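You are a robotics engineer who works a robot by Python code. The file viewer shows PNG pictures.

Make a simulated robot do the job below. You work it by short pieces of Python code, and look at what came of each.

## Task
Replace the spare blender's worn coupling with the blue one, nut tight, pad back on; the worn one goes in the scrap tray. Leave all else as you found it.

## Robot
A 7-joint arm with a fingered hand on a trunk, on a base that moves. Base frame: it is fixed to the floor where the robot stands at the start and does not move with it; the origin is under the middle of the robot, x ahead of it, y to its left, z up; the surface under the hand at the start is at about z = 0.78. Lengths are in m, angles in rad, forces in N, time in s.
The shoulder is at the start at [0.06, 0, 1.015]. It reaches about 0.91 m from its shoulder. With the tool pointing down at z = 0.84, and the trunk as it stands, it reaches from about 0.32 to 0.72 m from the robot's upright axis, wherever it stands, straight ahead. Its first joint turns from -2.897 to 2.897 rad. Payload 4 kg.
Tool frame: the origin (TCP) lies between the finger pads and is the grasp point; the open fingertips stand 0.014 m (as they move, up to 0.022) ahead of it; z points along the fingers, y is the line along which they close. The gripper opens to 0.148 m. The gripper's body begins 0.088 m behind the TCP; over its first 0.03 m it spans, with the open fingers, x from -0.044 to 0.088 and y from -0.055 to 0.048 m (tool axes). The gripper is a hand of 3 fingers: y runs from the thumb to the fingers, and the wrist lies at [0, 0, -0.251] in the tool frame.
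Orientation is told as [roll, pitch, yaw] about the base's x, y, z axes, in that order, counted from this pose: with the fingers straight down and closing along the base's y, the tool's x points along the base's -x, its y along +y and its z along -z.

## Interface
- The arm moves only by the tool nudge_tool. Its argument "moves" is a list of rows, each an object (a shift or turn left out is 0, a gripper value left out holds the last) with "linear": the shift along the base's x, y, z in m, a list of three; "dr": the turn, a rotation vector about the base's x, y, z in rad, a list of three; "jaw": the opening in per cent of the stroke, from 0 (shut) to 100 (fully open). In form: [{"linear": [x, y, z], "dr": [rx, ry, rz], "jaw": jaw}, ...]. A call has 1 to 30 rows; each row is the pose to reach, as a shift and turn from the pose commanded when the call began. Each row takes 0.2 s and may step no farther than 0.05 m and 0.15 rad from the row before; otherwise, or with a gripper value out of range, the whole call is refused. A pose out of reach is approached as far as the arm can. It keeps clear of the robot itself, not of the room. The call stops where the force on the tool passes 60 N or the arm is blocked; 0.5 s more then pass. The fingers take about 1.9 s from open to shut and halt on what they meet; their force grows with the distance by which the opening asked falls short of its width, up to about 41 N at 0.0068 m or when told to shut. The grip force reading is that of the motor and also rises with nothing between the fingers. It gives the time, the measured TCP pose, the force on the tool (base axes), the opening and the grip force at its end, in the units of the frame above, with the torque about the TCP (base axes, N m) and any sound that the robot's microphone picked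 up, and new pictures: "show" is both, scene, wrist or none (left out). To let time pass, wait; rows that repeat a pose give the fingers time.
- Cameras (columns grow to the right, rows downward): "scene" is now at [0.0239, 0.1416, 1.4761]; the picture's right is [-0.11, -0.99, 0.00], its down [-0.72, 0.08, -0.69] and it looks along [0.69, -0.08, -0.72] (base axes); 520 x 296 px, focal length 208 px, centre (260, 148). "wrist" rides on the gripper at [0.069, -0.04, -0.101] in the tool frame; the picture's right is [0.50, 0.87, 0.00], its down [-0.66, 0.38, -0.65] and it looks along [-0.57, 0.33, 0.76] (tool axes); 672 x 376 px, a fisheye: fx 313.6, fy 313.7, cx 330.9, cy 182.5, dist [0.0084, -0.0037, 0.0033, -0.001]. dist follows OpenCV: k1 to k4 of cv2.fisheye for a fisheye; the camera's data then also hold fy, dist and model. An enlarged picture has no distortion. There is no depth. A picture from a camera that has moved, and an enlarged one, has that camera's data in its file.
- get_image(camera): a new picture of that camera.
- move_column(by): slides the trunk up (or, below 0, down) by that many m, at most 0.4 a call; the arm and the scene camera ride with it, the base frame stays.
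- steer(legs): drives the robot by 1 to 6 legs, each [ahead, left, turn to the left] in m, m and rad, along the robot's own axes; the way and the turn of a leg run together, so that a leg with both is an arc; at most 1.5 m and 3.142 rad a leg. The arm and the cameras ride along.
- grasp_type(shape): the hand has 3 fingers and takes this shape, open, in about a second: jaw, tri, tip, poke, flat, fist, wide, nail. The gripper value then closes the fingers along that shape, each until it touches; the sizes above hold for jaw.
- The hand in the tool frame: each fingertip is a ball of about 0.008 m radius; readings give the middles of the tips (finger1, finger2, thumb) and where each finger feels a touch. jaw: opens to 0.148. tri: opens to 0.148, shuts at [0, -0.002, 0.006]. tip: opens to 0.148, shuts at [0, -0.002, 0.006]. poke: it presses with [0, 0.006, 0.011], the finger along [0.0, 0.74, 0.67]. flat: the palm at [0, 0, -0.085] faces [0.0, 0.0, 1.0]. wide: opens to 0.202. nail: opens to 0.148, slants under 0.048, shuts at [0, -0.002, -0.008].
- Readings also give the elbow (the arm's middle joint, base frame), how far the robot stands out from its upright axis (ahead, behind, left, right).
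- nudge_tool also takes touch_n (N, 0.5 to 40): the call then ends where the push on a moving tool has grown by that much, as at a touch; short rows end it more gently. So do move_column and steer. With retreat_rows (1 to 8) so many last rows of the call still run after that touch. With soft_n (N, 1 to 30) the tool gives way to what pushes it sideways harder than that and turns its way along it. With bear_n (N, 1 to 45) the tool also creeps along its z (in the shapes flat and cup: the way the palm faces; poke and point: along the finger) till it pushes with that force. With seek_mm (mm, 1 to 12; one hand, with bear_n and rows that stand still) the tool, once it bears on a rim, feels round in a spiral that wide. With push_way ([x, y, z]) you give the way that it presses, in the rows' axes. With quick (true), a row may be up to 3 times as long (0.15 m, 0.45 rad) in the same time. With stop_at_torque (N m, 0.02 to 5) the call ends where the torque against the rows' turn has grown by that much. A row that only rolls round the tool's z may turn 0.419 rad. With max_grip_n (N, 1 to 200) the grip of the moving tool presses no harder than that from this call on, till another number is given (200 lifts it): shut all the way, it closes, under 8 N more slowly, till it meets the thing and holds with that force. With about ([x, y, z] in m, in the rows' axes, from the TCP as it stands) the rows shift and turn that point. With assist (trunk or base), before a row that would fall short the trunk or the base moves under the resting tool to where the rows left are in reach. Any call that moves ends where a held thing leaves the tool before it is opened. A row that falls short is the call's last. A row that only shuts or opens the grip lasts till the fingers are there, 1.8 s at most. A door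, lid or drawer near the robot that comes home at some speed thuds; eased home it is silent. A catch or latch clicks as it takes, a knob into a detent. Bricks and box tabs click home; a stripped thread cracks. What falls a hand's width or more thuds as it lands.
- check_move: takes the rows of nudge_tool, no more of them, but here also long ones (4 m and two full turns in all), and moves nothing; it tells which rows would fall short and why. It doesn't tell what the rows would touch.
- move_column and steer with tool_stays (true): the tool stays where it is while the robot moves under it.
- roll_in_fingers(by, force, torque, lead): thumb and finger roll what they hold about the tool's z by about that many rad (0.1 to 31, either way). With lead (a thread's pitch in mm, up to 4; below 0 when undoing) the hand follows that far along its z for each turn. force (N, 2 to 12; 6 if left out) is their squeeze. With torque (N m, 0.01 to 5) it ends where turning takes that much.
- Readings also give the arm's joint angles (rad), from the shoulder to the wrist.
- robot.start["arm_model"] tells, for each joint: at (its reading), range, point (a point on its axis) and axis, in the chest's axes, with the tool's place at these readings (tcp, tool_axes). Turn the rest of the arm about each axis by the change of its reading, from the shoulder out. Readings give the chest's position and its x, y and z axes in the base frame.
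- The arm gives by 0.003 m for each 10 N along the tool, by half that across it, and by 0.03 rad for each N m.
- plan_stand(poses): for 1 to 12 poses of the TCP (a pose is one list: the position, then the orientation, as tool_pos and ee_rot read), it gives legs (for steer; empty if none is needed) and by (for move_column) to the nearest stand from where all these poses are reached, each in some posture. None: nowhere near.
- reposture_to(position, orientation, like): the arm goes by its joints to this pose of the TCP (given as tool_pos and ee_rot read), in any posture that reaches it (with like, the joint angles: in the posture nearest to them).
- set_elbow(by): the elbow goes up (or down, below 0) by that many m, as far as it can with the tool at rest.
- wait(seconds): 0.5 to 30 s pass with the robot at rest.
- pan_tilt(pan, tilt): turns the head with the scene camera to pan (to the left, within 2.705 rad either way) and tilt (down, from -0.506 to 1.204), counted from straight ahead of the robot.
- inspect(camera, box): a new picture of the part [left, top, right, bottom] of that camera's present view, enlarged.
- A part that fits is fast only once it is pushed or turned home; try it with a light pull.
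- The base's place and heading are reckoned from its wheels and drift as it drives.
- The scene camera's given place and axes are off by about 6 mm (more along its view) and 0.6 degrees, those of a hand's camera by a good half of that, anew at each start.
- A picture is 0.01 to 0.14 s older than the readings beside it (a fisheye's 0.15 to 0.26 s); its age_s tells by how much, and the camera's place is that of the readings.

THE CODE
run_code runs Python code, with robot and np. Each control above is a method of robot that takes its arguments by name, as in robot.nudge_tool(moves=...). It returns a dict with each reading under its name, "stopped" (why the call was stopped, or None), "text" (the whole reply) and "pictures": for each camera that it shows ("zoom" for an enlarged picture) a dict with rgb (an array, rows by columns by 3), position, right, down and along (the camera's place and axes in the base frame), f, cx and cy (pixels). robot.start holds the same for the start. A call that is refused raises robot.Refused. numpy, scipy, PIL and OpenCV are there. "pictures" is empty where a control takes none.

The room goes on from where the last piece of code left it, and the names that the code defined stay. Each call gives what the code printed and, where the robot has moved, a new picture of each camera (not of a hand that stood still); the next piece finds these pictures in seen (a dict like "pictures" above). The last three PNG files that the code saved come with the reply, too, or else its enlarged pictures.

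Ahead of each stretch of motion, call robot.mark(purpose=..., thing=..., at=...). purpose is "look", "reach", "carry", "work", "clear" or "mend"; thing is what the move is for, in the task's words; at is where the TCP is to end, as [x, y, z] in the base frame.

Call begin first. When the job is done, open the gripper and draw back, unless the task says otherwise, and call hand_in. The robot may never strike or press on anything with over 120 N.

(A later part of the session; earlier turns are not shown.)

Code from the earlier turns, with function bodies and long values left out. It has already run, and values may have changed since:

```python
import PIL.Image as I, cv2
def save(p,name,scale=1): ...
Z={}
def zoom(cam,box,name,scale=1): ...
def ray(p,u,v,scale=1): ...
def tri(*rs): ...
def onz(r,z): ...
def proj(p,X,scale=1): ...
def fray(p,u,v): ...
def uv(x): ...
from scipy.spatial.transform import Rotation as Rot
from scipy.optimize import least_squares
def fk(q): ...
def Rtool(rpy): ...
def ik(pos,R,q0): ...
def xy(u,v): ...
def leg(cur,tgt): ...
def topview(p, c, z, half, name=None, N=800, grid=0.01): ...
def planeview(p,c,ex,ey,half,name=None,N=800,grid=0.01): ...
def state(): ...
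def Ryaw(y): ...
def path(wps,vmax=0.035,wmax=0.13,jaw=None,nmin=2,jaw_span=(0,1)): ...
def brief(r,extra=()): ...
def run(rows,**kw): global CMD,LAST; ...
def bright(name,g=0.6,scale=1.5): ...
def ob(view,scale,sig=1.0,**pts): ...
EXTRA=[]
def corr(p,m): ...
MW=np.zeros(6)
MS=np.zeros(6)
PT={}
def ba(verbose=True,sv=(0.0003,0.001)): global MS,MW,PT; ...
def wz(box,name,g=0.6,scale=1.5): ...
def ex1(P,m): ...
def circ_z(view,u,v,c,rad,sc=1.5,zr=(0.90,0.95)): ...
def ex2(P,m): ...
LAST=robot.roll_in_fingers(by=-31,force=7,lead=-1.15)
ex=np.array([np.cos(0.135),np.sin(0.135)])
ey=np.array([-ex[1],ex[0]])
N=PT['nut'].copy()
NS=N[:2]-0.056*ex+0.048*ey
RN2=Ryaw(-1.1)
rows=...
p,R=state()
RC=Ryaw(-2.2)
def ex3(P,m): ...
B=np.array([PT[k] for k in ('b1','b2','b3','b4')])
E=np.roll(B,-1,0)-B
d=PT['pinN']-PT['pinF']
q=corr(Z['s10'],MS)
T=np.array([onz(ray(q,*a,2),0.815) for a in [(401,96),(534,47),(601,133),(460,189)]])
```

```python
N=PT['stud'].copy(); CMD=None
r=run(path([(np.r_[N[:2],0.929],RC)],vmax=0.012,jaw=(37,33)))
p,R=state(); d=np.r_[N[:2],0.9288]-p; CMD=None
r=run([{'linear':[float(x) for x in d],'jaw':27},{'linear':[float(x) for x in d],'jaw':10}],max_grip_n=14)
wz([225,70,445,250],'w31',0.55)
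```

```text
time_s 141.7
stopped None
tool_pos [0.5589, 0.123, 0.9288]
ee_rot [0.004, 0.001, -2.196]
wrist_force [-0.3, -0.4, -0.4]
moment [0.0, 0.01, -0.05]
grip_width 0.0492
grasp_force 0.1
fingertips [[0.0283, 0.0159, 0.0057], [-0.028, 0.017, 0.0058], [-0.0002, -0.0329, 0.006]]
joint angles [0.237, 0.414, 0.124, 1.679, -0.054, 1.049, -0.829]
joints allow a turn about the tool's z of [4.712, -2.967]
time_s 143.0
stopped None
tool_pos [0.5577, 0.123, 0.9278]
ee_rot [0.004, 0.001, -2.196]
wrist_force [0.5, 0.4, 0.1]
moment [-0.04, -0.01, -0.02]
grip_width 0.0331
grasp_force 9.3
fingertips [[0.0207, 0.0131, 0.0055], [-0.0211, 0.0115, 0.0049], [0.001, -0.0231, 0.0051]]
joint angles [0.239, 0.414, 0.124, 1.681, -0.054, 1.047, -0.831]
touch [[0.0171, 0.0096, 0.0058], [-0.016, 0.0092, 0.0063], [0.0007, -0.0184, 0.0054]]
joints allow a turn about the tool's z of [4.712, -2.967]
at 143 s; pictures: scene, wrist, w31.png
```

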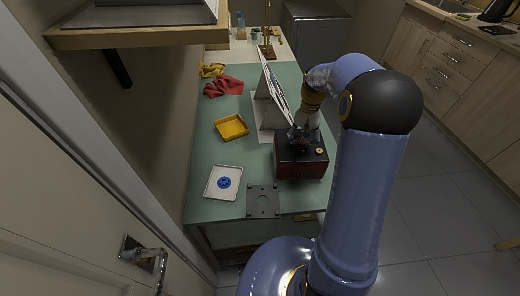

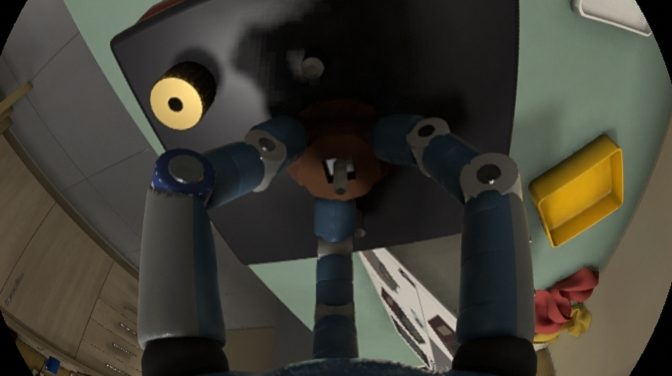

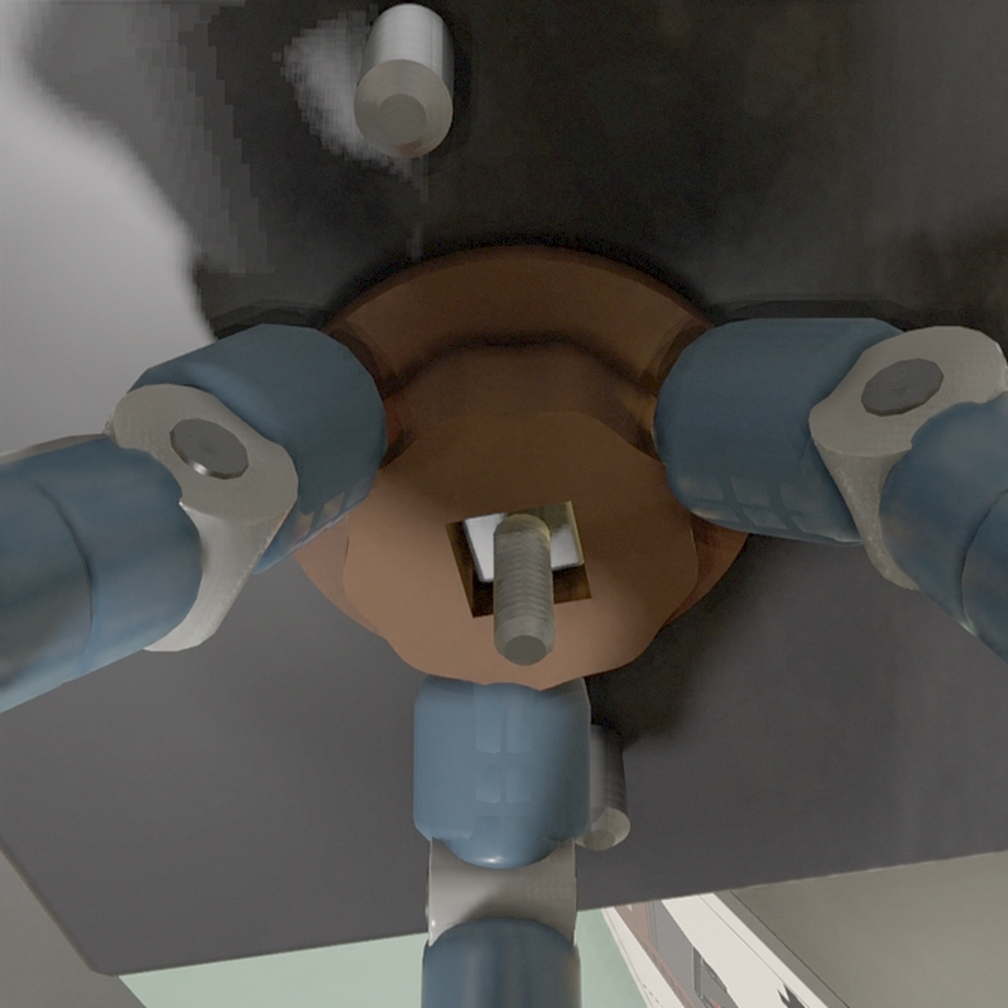

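```python
WORNGRIP=dict(LAST)
TR=np.array([0.866,-0.040])
robot.mark(purpose="carry",thing="the worn coupling",at=[0.866,-0.040,0.81])
CMD=None
r=run([{'linear':[0,0,z]} for z in (0.002,0.005,0.01,0.017,0.026,0.036,0.044)])
rad=(TR-np.array([0.511,0.647])); rad/=np.linalg.norm(rad); ax=np.array([rad[1],-rad[0],0])
def Rtilt(t,yaw): return Rot.from_rotvec(ax*t).as_matrix()@Ryaw(yaw)
print(Rtilt(0.3,-1.6)[:,2])
WP=[([0.66,0.135,0.972],Rtilt(0.02,-2.05)),([0.785,0.10,0.935],Rtilt(0.14,-1.8)),([0.855,-0.018,0.87],Rtilt(0.29,-1.62)),(np.r_[TR,0.825],Rtilt(0.32,-1.6))]
CMD=None; rows=path(WP,vmax=0.03); print(len(rows),robot.check_move(moves=rows)['text'])
print(robot.check_move(moves=path([(np.r_[TR,0.805],Rtilt(0.32,-1.6))],vmax=0.03))['text'])
# clearance of the arm's links from the card's near edge
Rc=np.array(LAST['chest axes']).T; Pc=np.array(LAST['chest position']); qq=np.array(LAST['joint angles']); p0,Rs=state()
edge=np.linspace([0.54,-0.018,0.78],[0.686,0.015,1.043],30)
for row in rows:
    P=p0+row['linear']; R=Rot.from_rotvec(row['dr']).as_matrix()@Rs
    qq,e=ik(Rc.T@(P-Pc),Rc.T@R,qq); pts=fk(qq)[2]@Rc.T+Pc
    L=np.vstack([np.linspace(pts[3],pts[5],15),np.linspace(pts[5],P,15)])
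    print(P,round(e,3),'card',np.linalg.norm(L[:,None]-edge[None],axis=2).min().round(3),'elbow',pts[3])
```

```text
time_s 144.7
stopped None
tool_pos [0.5565, 0.1241, 0.9735]
ee_rot [-0.001, 0.004, -2.197]
wrist_force [-0.2, -0.3, -0.7]
moment [-0.04, 0.04, 0.04]
grip_width 0.0342
grasp_force 10.0
fingertips [[0.0228, 0.0118, 0.0056], [-0.0201, 0.0116, 0.0055], [-0.0005, -0.022, 0.0048]]
joint angles [0.241, 0.37, 0.126, 1.602, -0.047, 1.176, -0.836]
touch [[0.0182, 0.0098, 0.0057], [-0.0154, 0.01, 0.0052], [0.0012, -0.0178, 0.0064]]
joints allow a turn about the tool's z of [4.712, -2.967]
[ 0.1357 -0.2625 -0.9553]
16 every row is in reach
fingertips at the last pose, as now bent (base frame): [[0.88, -0.023, 0.814], [0.878, -0.063, 0.827], [0.844, -0.043, 0.816]]
every row is in reach
fingertips at the last pose, as now bent (base frame): [[0.88, -0.023, 0.794], [0.878, -0.063, 0.807], [0.844, -0.043, 0.796]]
[0.5718 0.1276 0.9735] 0.0 card 0.141 elbow [0.528  0.4355 1.3177]
[0.6022 0.1323 0.9732] 0.0 card 0.134 elbow [0.5359 0.4371 1.3183]
[0.632  0.1345 0.9727] 0.0 card 0.129 elbow [0.5439 0.436  1.3173]
[0.6611 0.135  0.972 ] 0.0 card 0.124 elbow [0.5521 0.4328 1.315 ]
[0.6913 0.1324 0.9683] 0.0 card 0.12 elbow [0.5612 0.4266 1.3107]
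[0.7221 0.1257 0.9606] 0.0 card 0.12 elbow [0.5717 0.4172 1.3038]
[0.7511 0.1163 0.9505] 0.0 card 0.125 elbow [0.5827 0.4061 1.2948]
[0.7759 0.1052 0.9396] 0.0 card 0.132 elbow [0.5933 0.3949 1.2847]
[0.795  0.0919 0.9294] 0.0 card 0.137 elbow [0.6027 0.3837 1.2736]
[0.8119 0.07   0.919 ] 0.0 card 0.138 elbow [0.6127 0.3682 1.2571]
[0.8269 0.0429 0.9074] 0.0 card 0.138 elbow [0.6231 0.3505 1.2353]
[0.8399 0.0151 0.8942] 0.0 card 0.14 elbow [0.6334 0.3332 1.2096]
[ 0.8506 -0.0089  0.8787] 0.0 card 0.144 elbow [0.6428 0.3187 1.1827]
[ 0.8589 -0.0255  0.859 ] 0.0 card 0.145 elbow [0.6506 0.3085 1.1585]
[ 0.864  -0.0357  0.8369] 0.0 card 0.137 elbow [0.6558 0.3016 1.1388]
[ 0.866 -0.04   0.825] 0.0 card 0.134 elbow [0.6582 0.2986 1.1289]
at 145 s; pictures: scene, wrist
```

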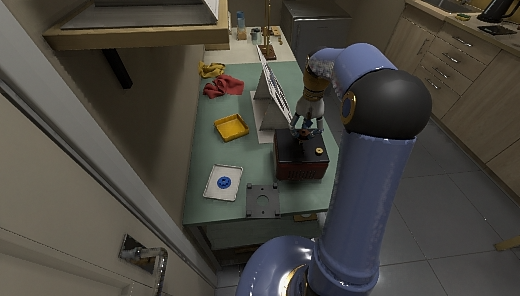

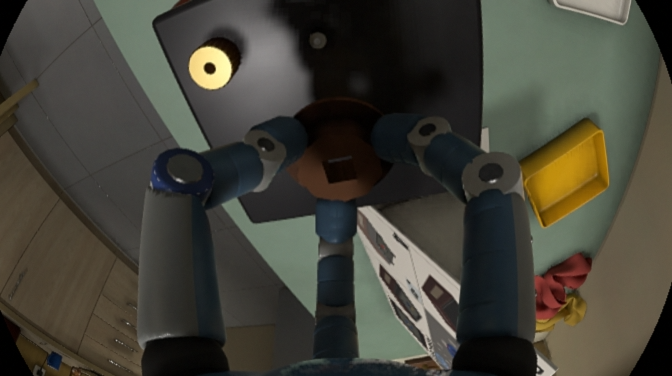

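```python
WP[-1]=(np.r_[TR,0.83],Rtilt(0.32,-1.6)); CMD=None
r=run(path(WP,vmax=0.03))
zoom('scene',[195,85,275,150],'s13',2)
```

```text
time_s 148.6
stopped None
tool_pos [0.8646, -0.0427, 0.8295]
ee_rot [0.162, -0.282, -1.625]
wrist_force [0.0, 0.2, 0.8]
moment [-0.03, -0.01, 0.03]
grip_width 0.0342
grasp_force 9.4
fingertips [[0.0211, 0.0119, 0.0048], [-0.0201, 0.0116, 0.0055], [-0.0005, -0.022, 0.0048]]
joint angles [-0.187, 1.127, 0.262, 0.761, -0.291, 0.953, -0.93]
touch [[0.0174, 0.0084, 0.0058], [-0.0163, 0.0088, 0.0052], [0.0014, -0.0178, 0.005]]
joints allow a turn about the tool's z of [4.189, -2.269]
s13 (296, 520, 3) {'position': array([0.6553, 0.6561, 1.4724]), 'right': array([-0.9935, -0.1139,  0.0002]), 'down': array([-0.0856,  0.7461, -0.6603]), 'along': array([ 0.0751, -0.656 , -0.751 ]), 'f': np.float64(944.9), 'cx': np.float64(373.8), 'cy': np.float64(286.9), 'age_s': np.float64(0.029)}
at 149 s; pictures: scene, wrist, s13.png
```

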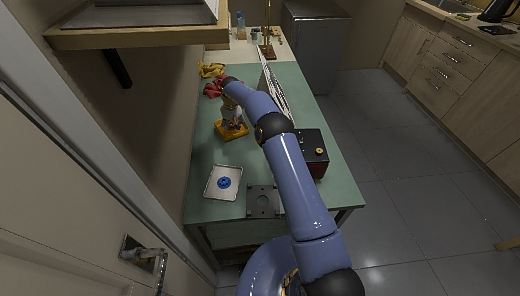

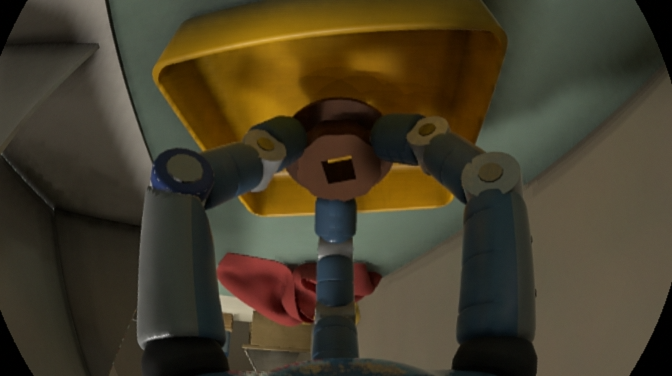

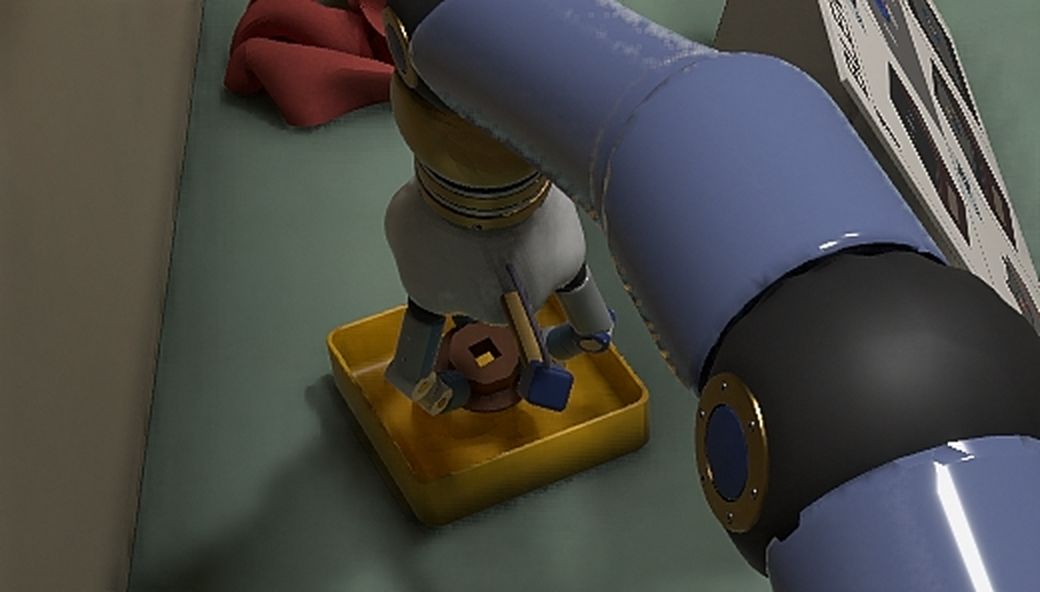

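```python
CMD=None; p,R=state()
r=run(path([(np.r_[p[:2],0.800],R)],vmax=0.004),touch_n=2.5)
```

```text
time_s 150.6
stopped stopped in row 8: the force on the tool changed by as much as was asked; the commanded pose now lies on the row's line, as far along as the tool got
tool_pos [0.8659, -0.0419, 0.8083]
ee_rot [0.162, -0.282, -1.625]
wrist_force [-0.6, 0.6, 1.0]
moment [-0.01, -0.01, -0.01]
grip_width 0.0345
grasp_force 11.0
fingertips [[0.0211, 0.0119, 0.0048], [-0.0207, 0.0119, 0.0048], [-0.0005, -0.022, 0.0048]]
joint angles [-0.192, 1.152, 0.257, 0.777, -0.295, 0.915, -0.922]
touch [[0.0173, 0.0095, 0.0066], [-0.0162, 0.0094, 0.0047], [0.0008, -0.0186, 0.0063]]
joints allow a turn about the tool's z of [4.189, -2.269]
stopped in row 8 the force on the tool changed by as much as was asked; the commanded pose now lies on the row's line, as far along as the tool got
at 151 s; pictures: scene, wrist
```

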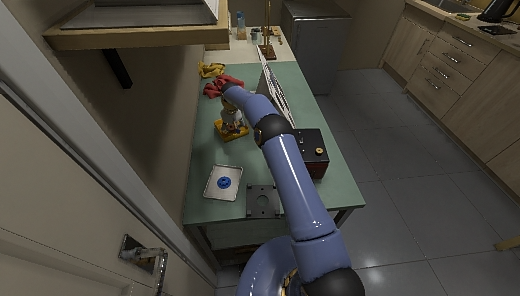

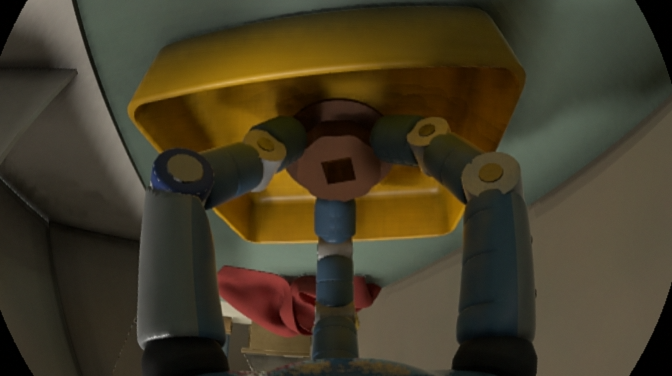

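```python
robot.mark(purpose="clear",thing="the worn coupling",at=[0.858,-0.025,0.865])
CMD=None
r=run([{'jaw':28},{'jaw':33},{'linear':[0,0.001,0.008]},{'linear':[-0.003,0.006,0.028]},{'linear':[-0.008,0.017,0.055]}])
Bc=np.mean([PT[k] for k in ('b1','b2','b3','b4')],0)
a=topview(corr(Z['w11'],MW),Bc,Bc[2],0.032,N=500); b=topview(corr(Z['w22'],MW),Bc,Bc[2],0.032,N=500)
im=I.new('RGB',(1000,500)); im.paste(a,(0,0)); im.paste(b,(500,0)); I.fromarray((255*(np.asarray(im)/255.)**0.6).astype('uint8')).save('t1.png')
```

```text
time_s 152.9
stopped None
tool_pos [0.8577, -0.0246, 0.8632]
ee_rot [0.162, -0.285, -1.625]
wrist_force [0.5, 0.1, 0.3]
moment [0.03, -0.01, 0.04]
grip_width 0.0486
grasp_force 0.0
fingertips [[0.0282, 0.0153, 0.0058], [-0.0263, 0.0166, 0.0058], [0.0003, -0.0328, 0.0059]]
joint angles [-0.171, 0.99, 0.264, 0.929, -0.284, 0.925, -0.906]
joints allow a turn about the tool's z of [4.363, -2.269]
at 153 s; pictures: scene, wrist, t1.png
```

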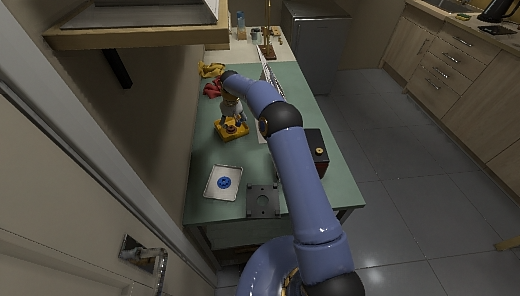

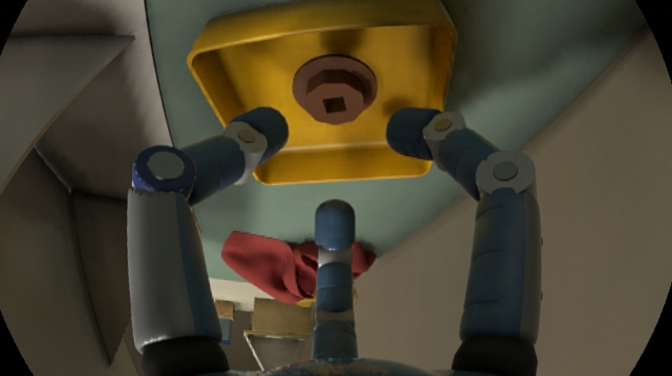

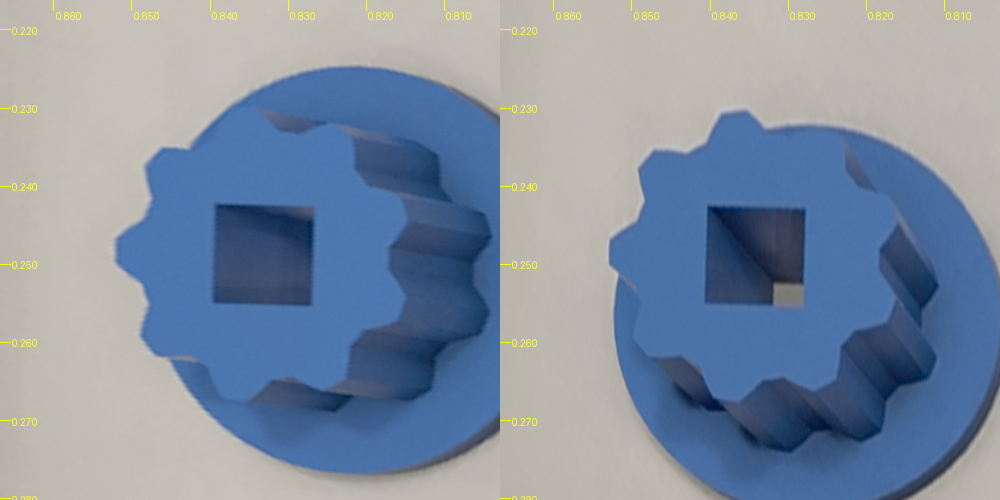

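```python
robot.mark(purpose="reach",thing="the blue coupling",at=[float(Bc[0]),float(Bc[1]),0.803])
YB=np.radians(-131.3); RB=Ryaw(YB); CMD=None
r=run(path([([0.848,0.07,0.885],Rtilt(0.2,-1.85)),([0.837,0.21,0.872],Rtilt(0.03,-2.22)),(np.r_[Bc[:2],0.84],RB)],vmax=0.03,jaw=(33,36)))
wz([265,55,405,195],'w32',0.6)
```

```text
time_s 155.6
stopped None
tool_pos [0.8368, 0.2493, 0.8412]
ee_rot [-0.002, 0.007, -2.294]
wrist_force [0.2, -0.3, -0.3]
moment [-0.07, -0.01, 0.05]
grip_width 0.0535
grasp_force 0.1
fingertips [[0.0302, 0.0172, 0.0058], [-0.0297, 0.017, 0.0054], [0.0004, -0.0351, 0.0057]]
joint angles [-0.398, 0.538, 0.161, 1.792, -0.103, 0.824, -0.026]
joints allow a turn about the tool's z of [4.014, -3.665]
at 156 s; pictures: scene, wrist, w32.png
```

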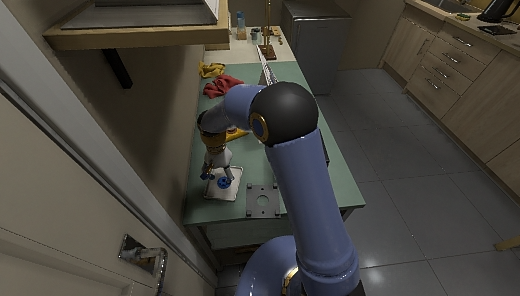

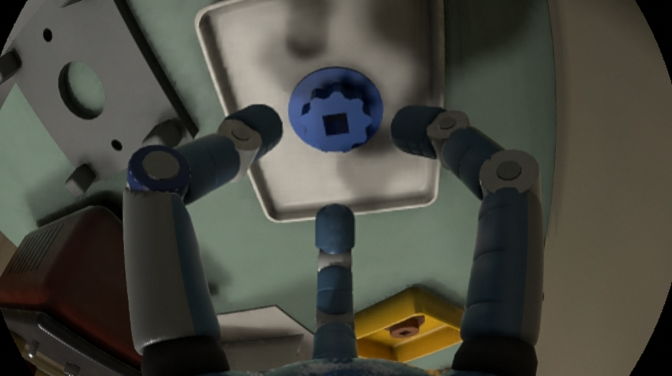

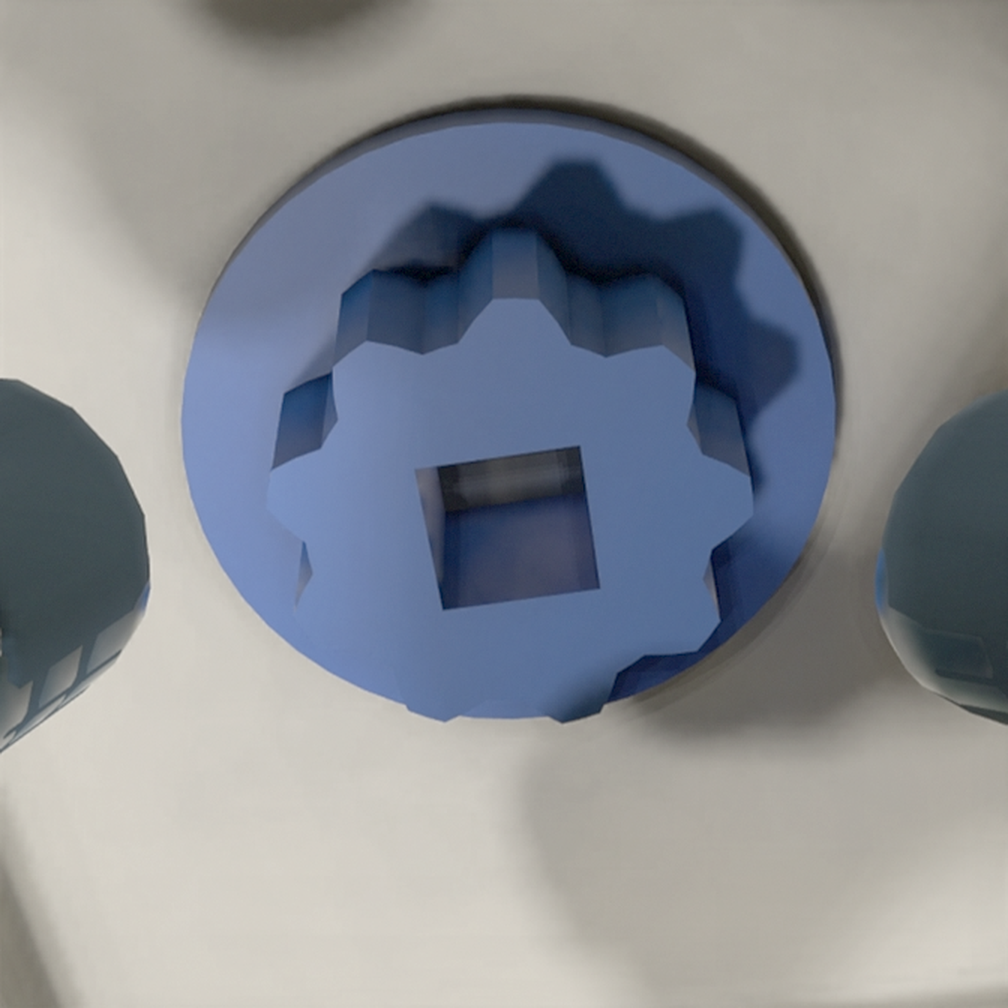

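```python
q=corr(Z['w32'],MW)
for n in ('b1','b2','b3','b4'): print(n,proj(q,PT[n],1.5))
ob('w32',1.5,b1=(443,610),b2=(599,588),b3=(580,446),b4=(415,469))
ob('w31',1.5,stud=(524,649),pinN=(404,117))
ba(sv=(0.0005,0.002))
B=np.array([PT[k] for k in ('b1','b2','b3','b4')]); Bc=B.mean(0); E=np.roll(B,-1,0)-B; print('blue',Bc,np.linalg.norm(E,axis=1),np.degrees(np.arctan2(E[:,1],E[:,0]))%90)
q=corr(Z['w32'],MW)
for z in (0.797,0.799,0.801):
    S=np.array([onz(ray(q,*a,1.5),z) for a in [(415,469),(580,446),(599,588),(443,610)]]); E=np.roll(S,-1,0)-S
    F=np.array([onz(ray(q,*a,1.5),z-0.0125) for a in [(182,420),(836,410)]])
    print(z,S.mean(0),np.linalg.norm(E,axis=1),np.degrees(np.arctan2(E[:,1],E[:,0]))%90,'flange',np.linalg.norm(F[0]-F[1]))
q=corr(Z['w29'],MW); F=np.array([onz(ray(q,*a,1.5),0.9135) for a in [(196,425),(847,425)]]); print('worn flange',np.linalg.norm(F[0]-F[1]))
```

```text
b1 [442.3795 619.2782]
b2 [602.7023 598.4893]
b3 [580.5598 461.6471]
b4 [412.7457 486.2115]
  res w12 pinN [0.429  1.5109]
  res s11 b4 [-1.7405 -0.1309]
  res w5 cNRb [-1.5362  1.4981]
  res w30 pinF [0.2402 1.6306]
cost 70.42423620572076 MW [-0.0035 -0.0027 -0.0051 -0.0014  0.0071 -0.0107] sd [0.0004 0.0005 0.0006 0.0018 0.0018 0.0017] 
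MS [ 0.0029 -0.0008 -0.0084 -0.0003  0.0016 -0.0066] drift [-0.0077 -0.0045 -0.0132]
b1 [0.8285 0.243  0.8013] [0.0005 0.0006 0.001 ]
b2 [0.8411 0.2427 0.8014] [0.0005 0.0007 0.001 ]
b3 [0.8414 0.255  0.8012] [0.0005 0.0006 0.001 ]
b4 [0.8288 0.2553 0.8012] [0.0005 0.0006 0.001 ]
cFL [0.6256 0.0665 0.9198] [0.0004 0.0004 0.0006]
cFR [0.5076 0.0502 0.9198] [0.0003 0.0003 0.0006]
cNL [0.6081 0.1952 0.9197] [0.0003 0.0003 0.0006]
cNLb [0.6081 0.1952 0.9111] [0.0003 0.0003 0.0005]
cNR [0.4893 0.1788 0.9199] [0.0003 0.0003 0.0005]
cNRb [0.4891 0.1788 0.91  ] [0.0003 0.0003 0.0005]
nut [0.5577 0.1226 0.9431] [0.0002 0.0002 0.0005]
nut2 [0.5577 0.1226 0.9443] [0.0002 0.0002 0.0006]
nutS [0.4966 0.1633 0.9279] [0.0003 0.0003 0.0007]
pinF [0.564  0.077  0.9248] [0.0002 0.0002 0.0005]
pinN [0.5513 0.1683 0.9247] [0.0002 0.0002 0.0005]
stud [0.5577 0.1226 0.939 ] [0.0002 0.0002 0.0006]
blue [0.835  0.249  0.8013] [0.0126 0.0123 0.0127 0.0124] [88.5838 88.3734 88.4337 88.7454]
0.797 [0.8346 0.247  0.797 ] [0.013  0.0129 0.0129 0.013 ] [88.1396 88.1383 88.6963 88.502 ] flange 0.054341740462382666
0.799 [0.8347 0.2481 0.799 ] [0.0128 0.0127 0.0127 0.0128] [88.1396 88.1383 88.6963 88.502 ] flange 0.053662889673046214
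0.801 [0.8349 0.2493 0.801 ] [0.0126 0.0125 0.0125 0.0126] [88.1396 88.1383 88.6963 88.502 ] flange 0.05298403888370963
worn flange 0.053444328790390336
at 156 s; pictures: none, as the robot has not moved
```

```python
Bc=np.array([0.8349,0.2488,0.800]); CMD=None
r=run(path([(np.r_[Bc[:2],0.8035],RB)],vmax=0.012,jaw=(36,33)))
p,R=state(); d=np.r_[Bc[:2],0.8027]-p; CMD=None
r=run([{'linear':[float(x) for x in d],'jaw':27},{'linear':[float(x) for x in d],'jaw':5}],max_grip_n=18)
wz([265,85,405,225],'w33',0.55)
```

```text
time_s 157.1
stopped None
tool_pos [0.8342, 0.2469, 0.8028]
ee_rot [-0.003, -0.004, -2.295]
wrist_force [-0.3, 0.6, 0.6]
moment [0.02, 0.0, -0.02]
grip_width 0.0494
grasp_force 0.1
fingertips [[0.0282, 0.0162, 0.0062], [-0.0285, 0.0159, 0.0057], [0.0002, -0.0321, 0.0063]]
joint angles [-0.414, 0.604, 0.143, 1.817, -0.127, 0.731, -0.007]
joints allow a turn about the tool's z of [4.014, -3.665]
time_s 158.3
stopped None
tool_pos [0.836, 0.2494, 0.8027]
ee_rot [-0.003, -0.004, -2.295]
wrist_force [-0.4, -0.4, -0.3]
moment [0.0, -0.02, -0.01]
grip_width 0.0338
grasp_force 18.0
fingertips [[0.0198, 0.0121, 0.005], [-0.0213, 0.012, 0.0051], [-0.0004, -0.0238, 0.0049]]
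joint angles [-0.419, 0.604, 0.143, 1.824, -0.127, 0.726, -0.002]
touch [[0.0163, 0.0086, 0.0063], [-0.017, 0.0097, 0.006], [0.0002, -0.0185, 0.0055]]
joints allow a turn about the tool's z of [4.014, -3.665]
at 158 s; pictures: scene, wrist, w33.png
```

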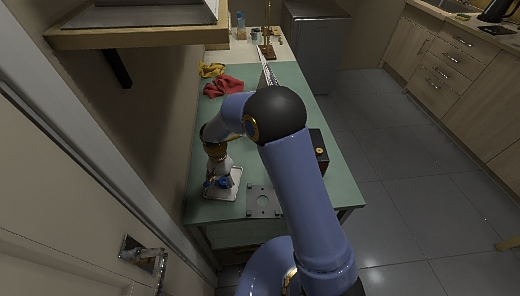

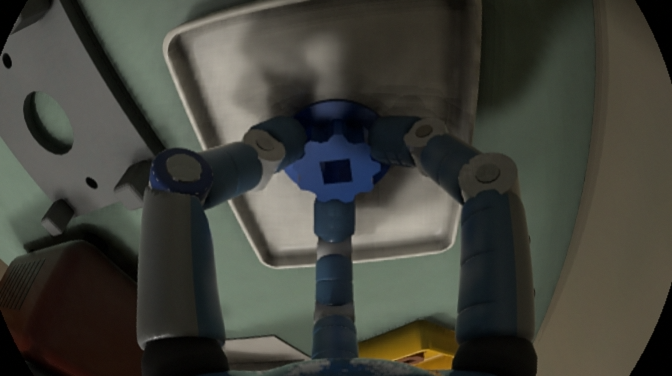

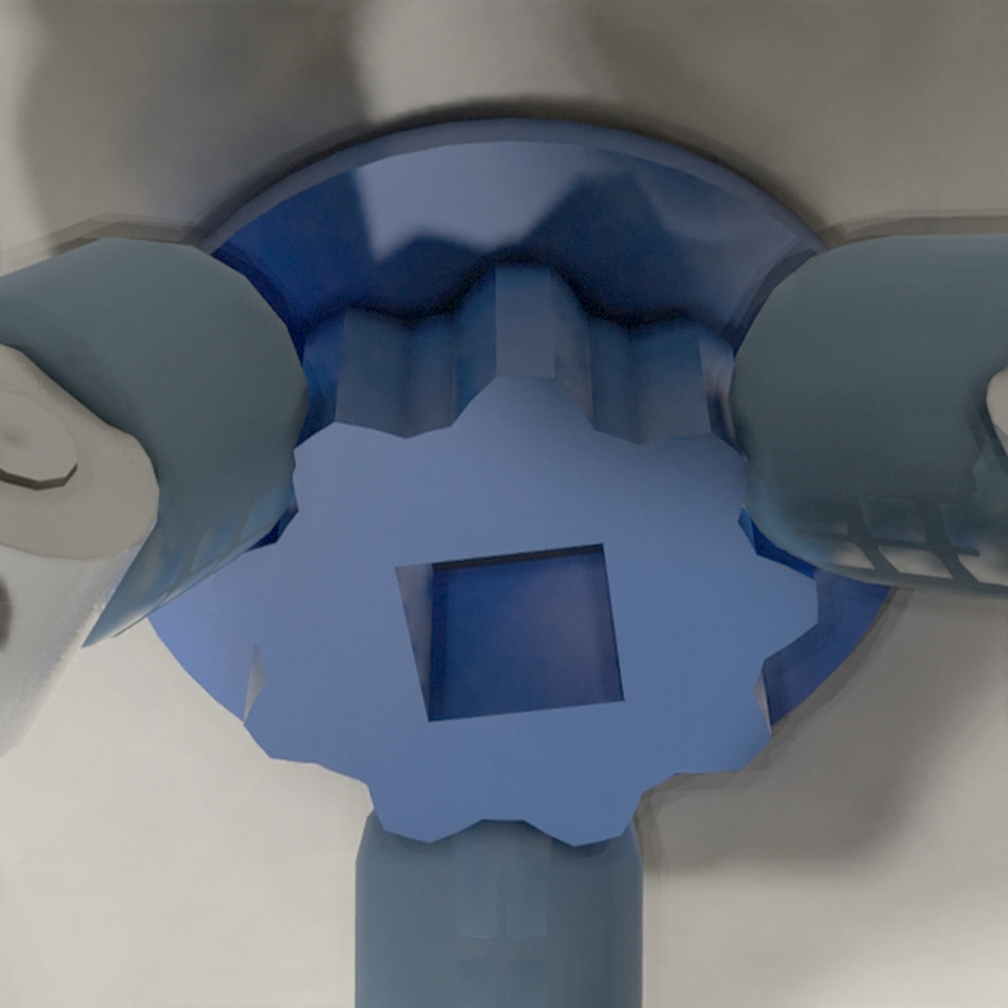

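```python
N=PT['stud'].copy()
robot.mark(purpose="carry",thing="the blue coupling",at=[float(N[0]),float(N[1]),0.928])
p,R=state(); CMD=None; YB2=-2.295+np.radians(9.3); RB2=Ryaw(YB2)
r=run(path([(p+[0,0,0.03],R),([0.79,0.228,0.92],Ryaw(-2.26)),([0.69,0.18,0.975],Ryaw(-2.2)),([0.58,0.132,0.977],RB2),(np.r_[N[:2],0.963],RB2)],vmax=0.03))
wz([265,85,405,225],'w34',0.55)
wz([160,10,420,240],'w35',0.6)
```

```text
time_s 161.8
stopped None
tool_pos [0.5553, 0.1219, 0.9613]
ee_rot [0.0, 0.005, -2.129]
wrist_force [0.2, 0.0, -0.2]
moment [-0.02, 0.02, -0.01]
grip_width 0.0337
grasp_force 18.0
fingertips [[0.0215, 0.0112, 0.0056], [-0.0213, 0.012, 0.0051], [-0.0006, -0.0231, 0.0052]]
joint angles [0.178, 0.382, 0.042, 1.618, -0.014, 1.147, -0.93]
touch [[0.0163, 0.0082, 0.0052], [-0.0166, 0.0099, 0.0058], [0.0002, -0.0178, 0.0045]]
joints allow a turn about the tool's z of [4.712, -2.269]
at 162 s; pictures: scene, wrist, w34.png, w35.png
```

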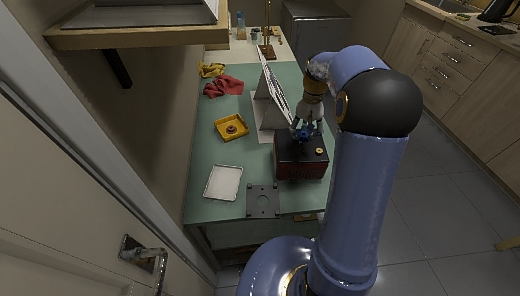

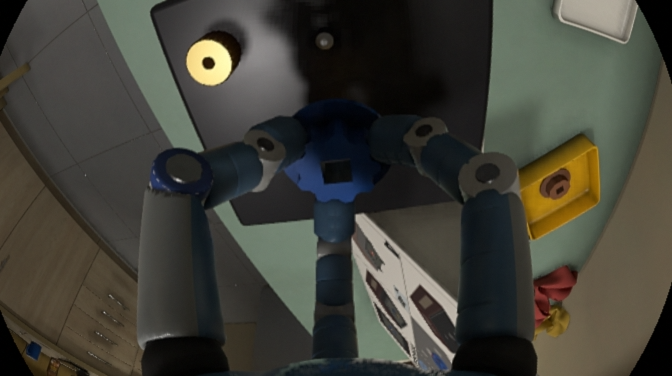

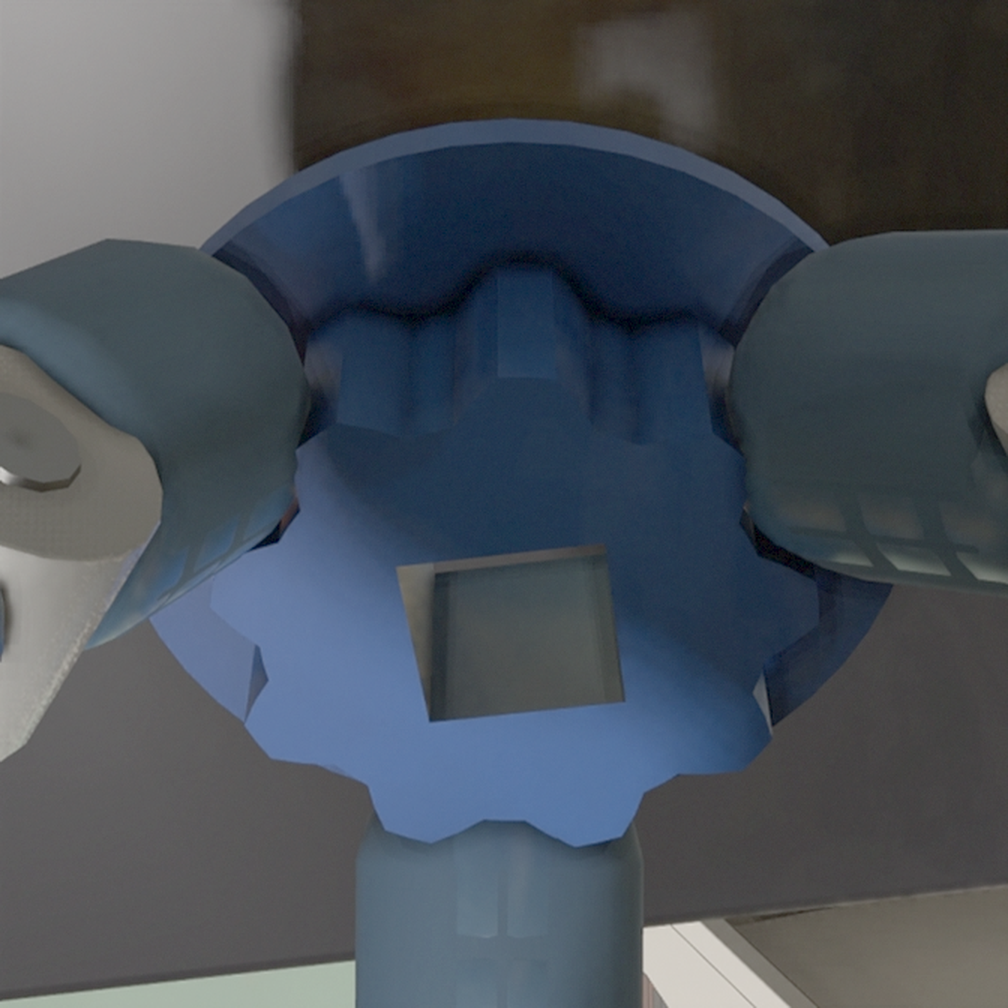

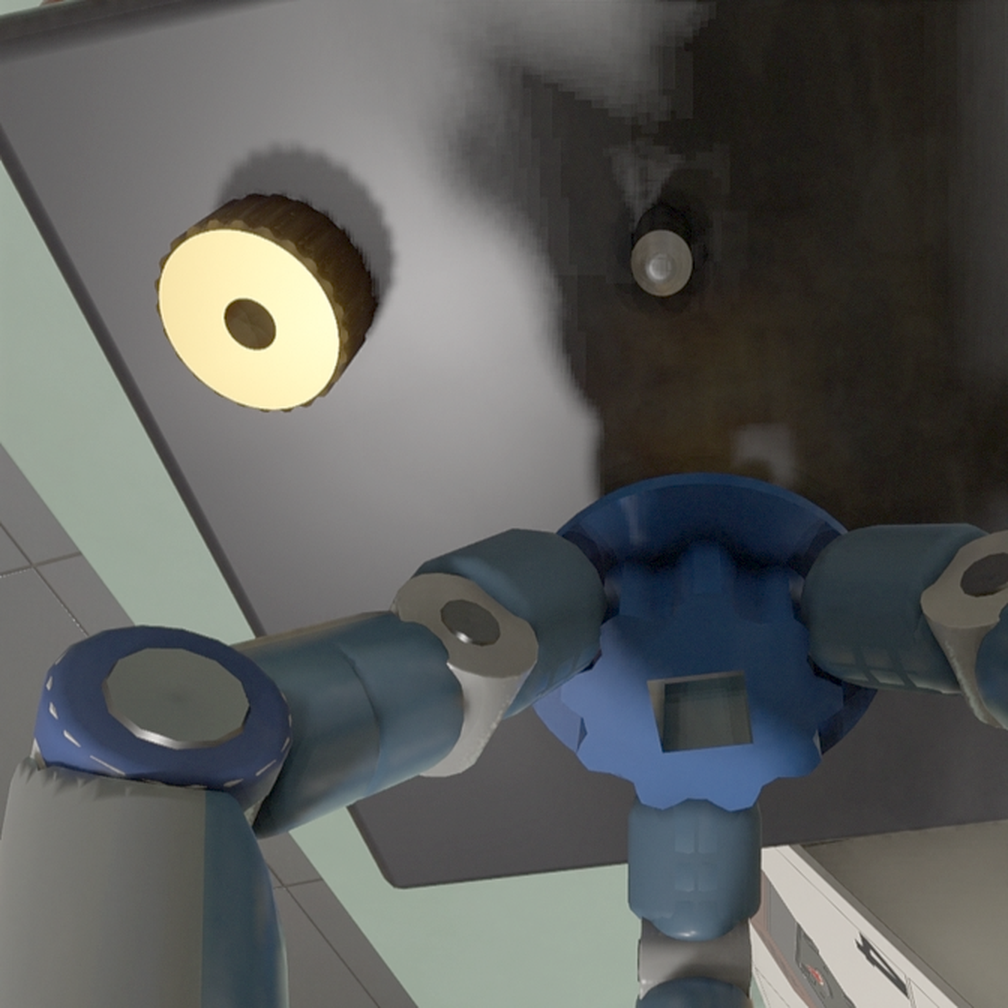

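```python
def intool(view,pts,zt,sc=1.5):
    q=corr(Z[view],MW); p,R=Z[view]['tool']; out=[]
    for a in pts:
        o,d=ray(q,*a,sc); o=R.T@(o-p); d=R.T@d; out.append(o+d*(zt-o[2])/d[2])
    return np.array(out)
q=corr(Z['w35'],MW); print(proj(q,PT['pinN'],1.5),proj(q,PT['nutS'],1.5),'obs (660,266) (250,324)')
print(onz(ray(q,660,266,1.5),PT['pinN'][2])-PT['pinN'],onz(ray(q,250,324,1.5),PT['nutS'][2])-PT['nutS'])
p,R=state()
for zt in (0.001,0.002,0.003):
    S=intool('w34',[(397,567),(606,545),(625,701),(430,722)],zt); Sw=S@R.T+p; E=np.roll(Sw,-1,0)-Sw
    print(zt,S.mean(0),Sw.mean(0)-N,np.linalg.norm(E,axis=1),np.degrees(np.arctan2(E[:,1],E[:,0]))%90)
for zt in (0.001,0.002,0.003):
    S=intool('w31',[(446,523),(571,501),(592,598),(474,617)],zt); p1,R1=Z['w31']['tool']; Sw=S@R1.T+p1; E=np.roll(Sw,-1,0)-Sw
    print('worn',zt,S.mean(0),Sw.mean(0)-N,np.linalg.norm(E,axis=1),np.degrees(np.arctan2(E[:,1],E[:,0]))%90)
```

```text
[669.6365 270.2959] [264.871  327.1282] obs (660,266) (250,324)
[-0.0013  0.0006  0.    ] [-0.0019  0.0005  0.    ]
0.001 [-0.001  -0.0003  0.001 ] [-0.0032 -0.0014  0.0213] [0.013  0.0127 0.0129 0.0129] [6.2059 6.5047 6.8769 6.9739]
0.002 [-0.0017  0.0001  0.002 ] [-0.0032 -0.0022  0.0203] [0.0131 0.0129 0.013  0.013 ] [6.2059 6.5047 6.8769 6.9739]
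0.003 [-0.0024  0.0006  0.003 ] [-0.0032 -0.003   0.0193] [0.0132 0.013  0.0131 0.0131] [6.2059 6.5047 6.8769 6.9739]
worn 0.001 [0.0006 0.0005 0.001 ] [ 0.0008  0.0006 -0.0122] [0.0124 0.0126 0.0124 0.0125] [7.2991 7.2104 7.0082 7.244 ]
worn 0.002 [-0.0001  0.001   0.002 ] [ 0.0008 -0.0002 -0.0132] [0.0126 0.0127 0.0126 0.0127] [7.2991 7.2104 7.0082 7.244 ]
worn 0.003 [-0.0008  0.0014  0.003 ] [ 0.0007 -0.001  -0.0142] [0.0127 0.0129 0.0127 0.0128] [7.2991 7.2104 7.0082 7.244 ]
at 162 s; pictures: none, as the robot has not moved
```

```python
p,R=state(); CMD=None; RB3=Ryaw(-2.129+np.radians(0.9))
t=p[:2]+[0.0018,0.0018]
r=run(path([(np.r_[t,0.957],RB3),(np.r_[t,0.9425],RB3)],vmax=0.004),touch_n=4)
wz([300,130,376,206],'w36',0.55)
wz([160,10,420,240],'w37',0.6)
```

```text
time_s 163.3
stopped None
tool_pos [0.5575, 0.1251, 0.9445]
ee_rot [0.006, -0.002, -2.114]
wrist_force [0.3, -0.1, -0.5]
moment [-0.01, 0.02, -0.02]
grip_width 0.0337
grasp_force 17.5
fingertips [[0.0215, 0.0112, 0.0056], [-0.0213, 0.012, 0.0051], [-0.0006, -0.0231, 0.0052]]
joint angles [0.18, 0.386, 0.045, 1.669, -0.016, 1.082, -0.944]
touch [[0.0156, 0.0086, 0.0053], [-0.0156, 0.0102, 0.0058], [0.0012, -0.0188, 0.0049]]
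joints allow a turn about the tool's z of [4.712, -2.793]
at 163 s; pictures: scene, wrist, w36.png, w37.png
```

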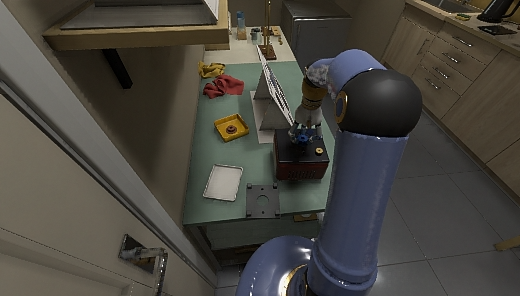

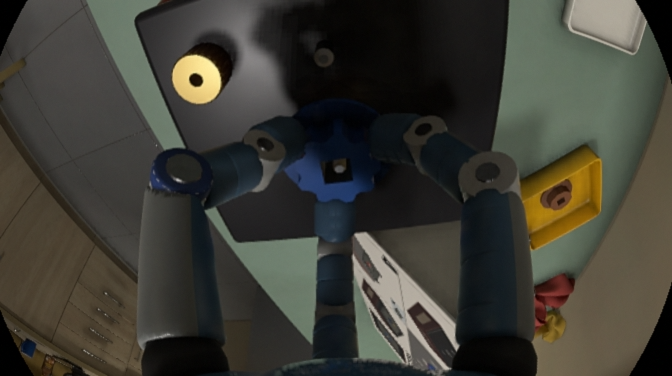

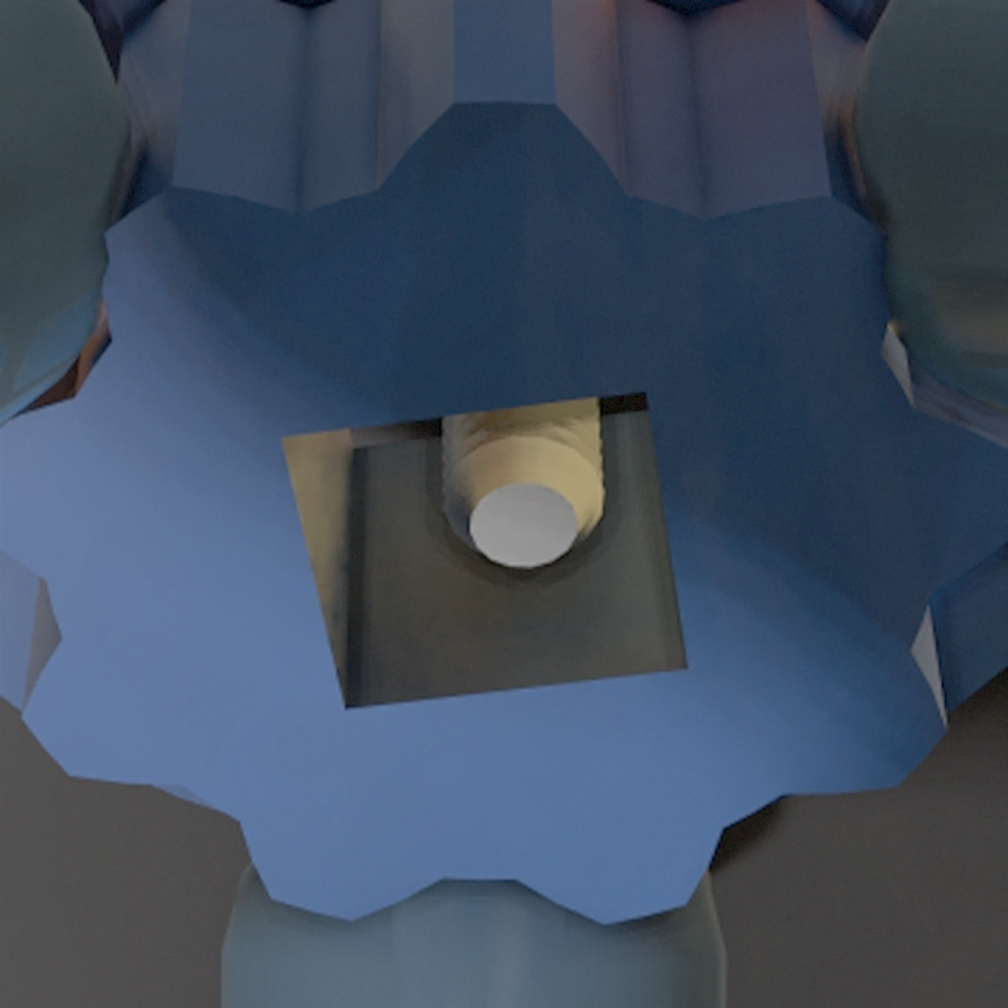

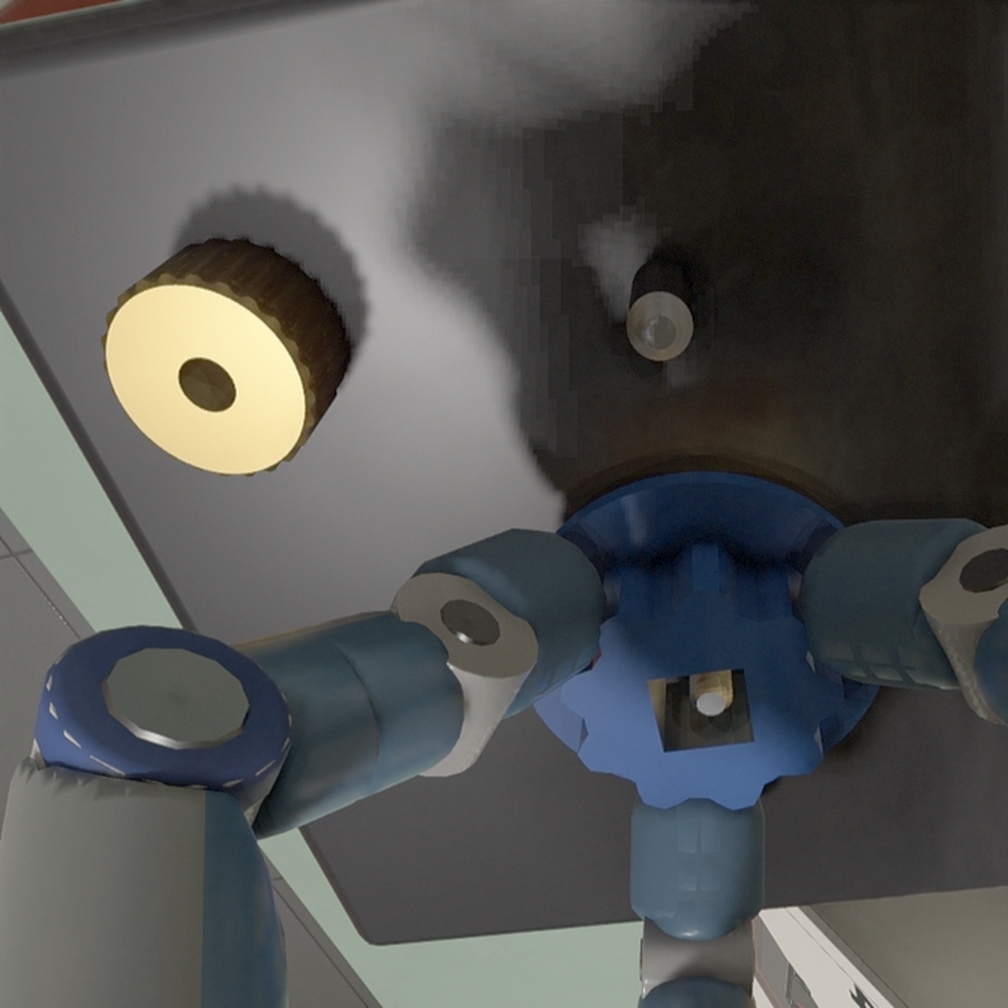

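```python
def refine(obs,sig_t=0.001,sig_r=0.002):
    """obs: (view,point,u,v). Returns the tool pose (p,R) that fits the known points."""
    p,R=Z[obs[0][0]]['tool']
    def f(x):
        res=[]; dR=Rot.from_rotvec(x[3:]).as_matrix()
        for v,n,u,w in obs:
            q=corr(Z[v],MW); q['position']=p+dR@(q['position']-p)+x[:3]
            for k in ('right','down','along'): q[k]=dR@q[k]
            res+=list((proj(q,PT[n],1.5)-[u,w])/(1.5*Z[v]['f']/900))
        return np.r_[res,x[:3]/sig_t,x[3:]/sig_r]
    s=least_squares(f,np.zeros(6),x_scale=0.001); print('refine',s.x,s.fun[:-6].round(1))
    return p+s.x[:3],Rot.from_rotvec(s.x[3:]).as_matrix()@R
pt,Rt=refine([('w36','stud',524,525),('w37','pinN',658,331),('w37','nutS',207,384)])
print('stud in tool',Rt.T@(PT['stud']-pt))
for zt in (0.0,0.001,0.002):
    S=intool('w36',[(282,437),(646,392),(689,667),(345,709)],zt); Sw=S@Rt.T+pt; E=np.roll(Sw,-1,0)-Sw
    print(zt,S.mean(0),Sw.mean(0)-N,np.linalg.norm(E,axis=1),np.degrees(np.arctan2(E[:,1],E[:,0]))%90)
```

```text
refine [ 0.0012  0.0015 -0.0006  0.0003  0.0003 -0.0002] [-0.7 -0.6  1.1 -0.4 -0.4  0.7]
stud in tool [-0.0039  0.0012  0.005 ]
0.0 [-0.0024 -0.0011 -0.    ] [-0.0012  0.0025  0.0049] [0.0127 0.0126 0.0127 0.0127] [8.6255 9.0842 9.102  8.8342]
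0.001 [-0.0031 -0.0006  0.001 ] [-0.0012  0.0017  0.0039] [0.0128 0.0127 0.0128 0.0128] [8.6255 9.0842 9.102  8.8342]
0.002 [-0.0038 -0.0002  0.002 ] [-0.0012  0.0009  0.003 ] [0.0129 0.0128 0.013  0.0129] [8.6255 9.0842 9.102  8.8342]
at 163 s; pictures: none, as the robot has not moved
```

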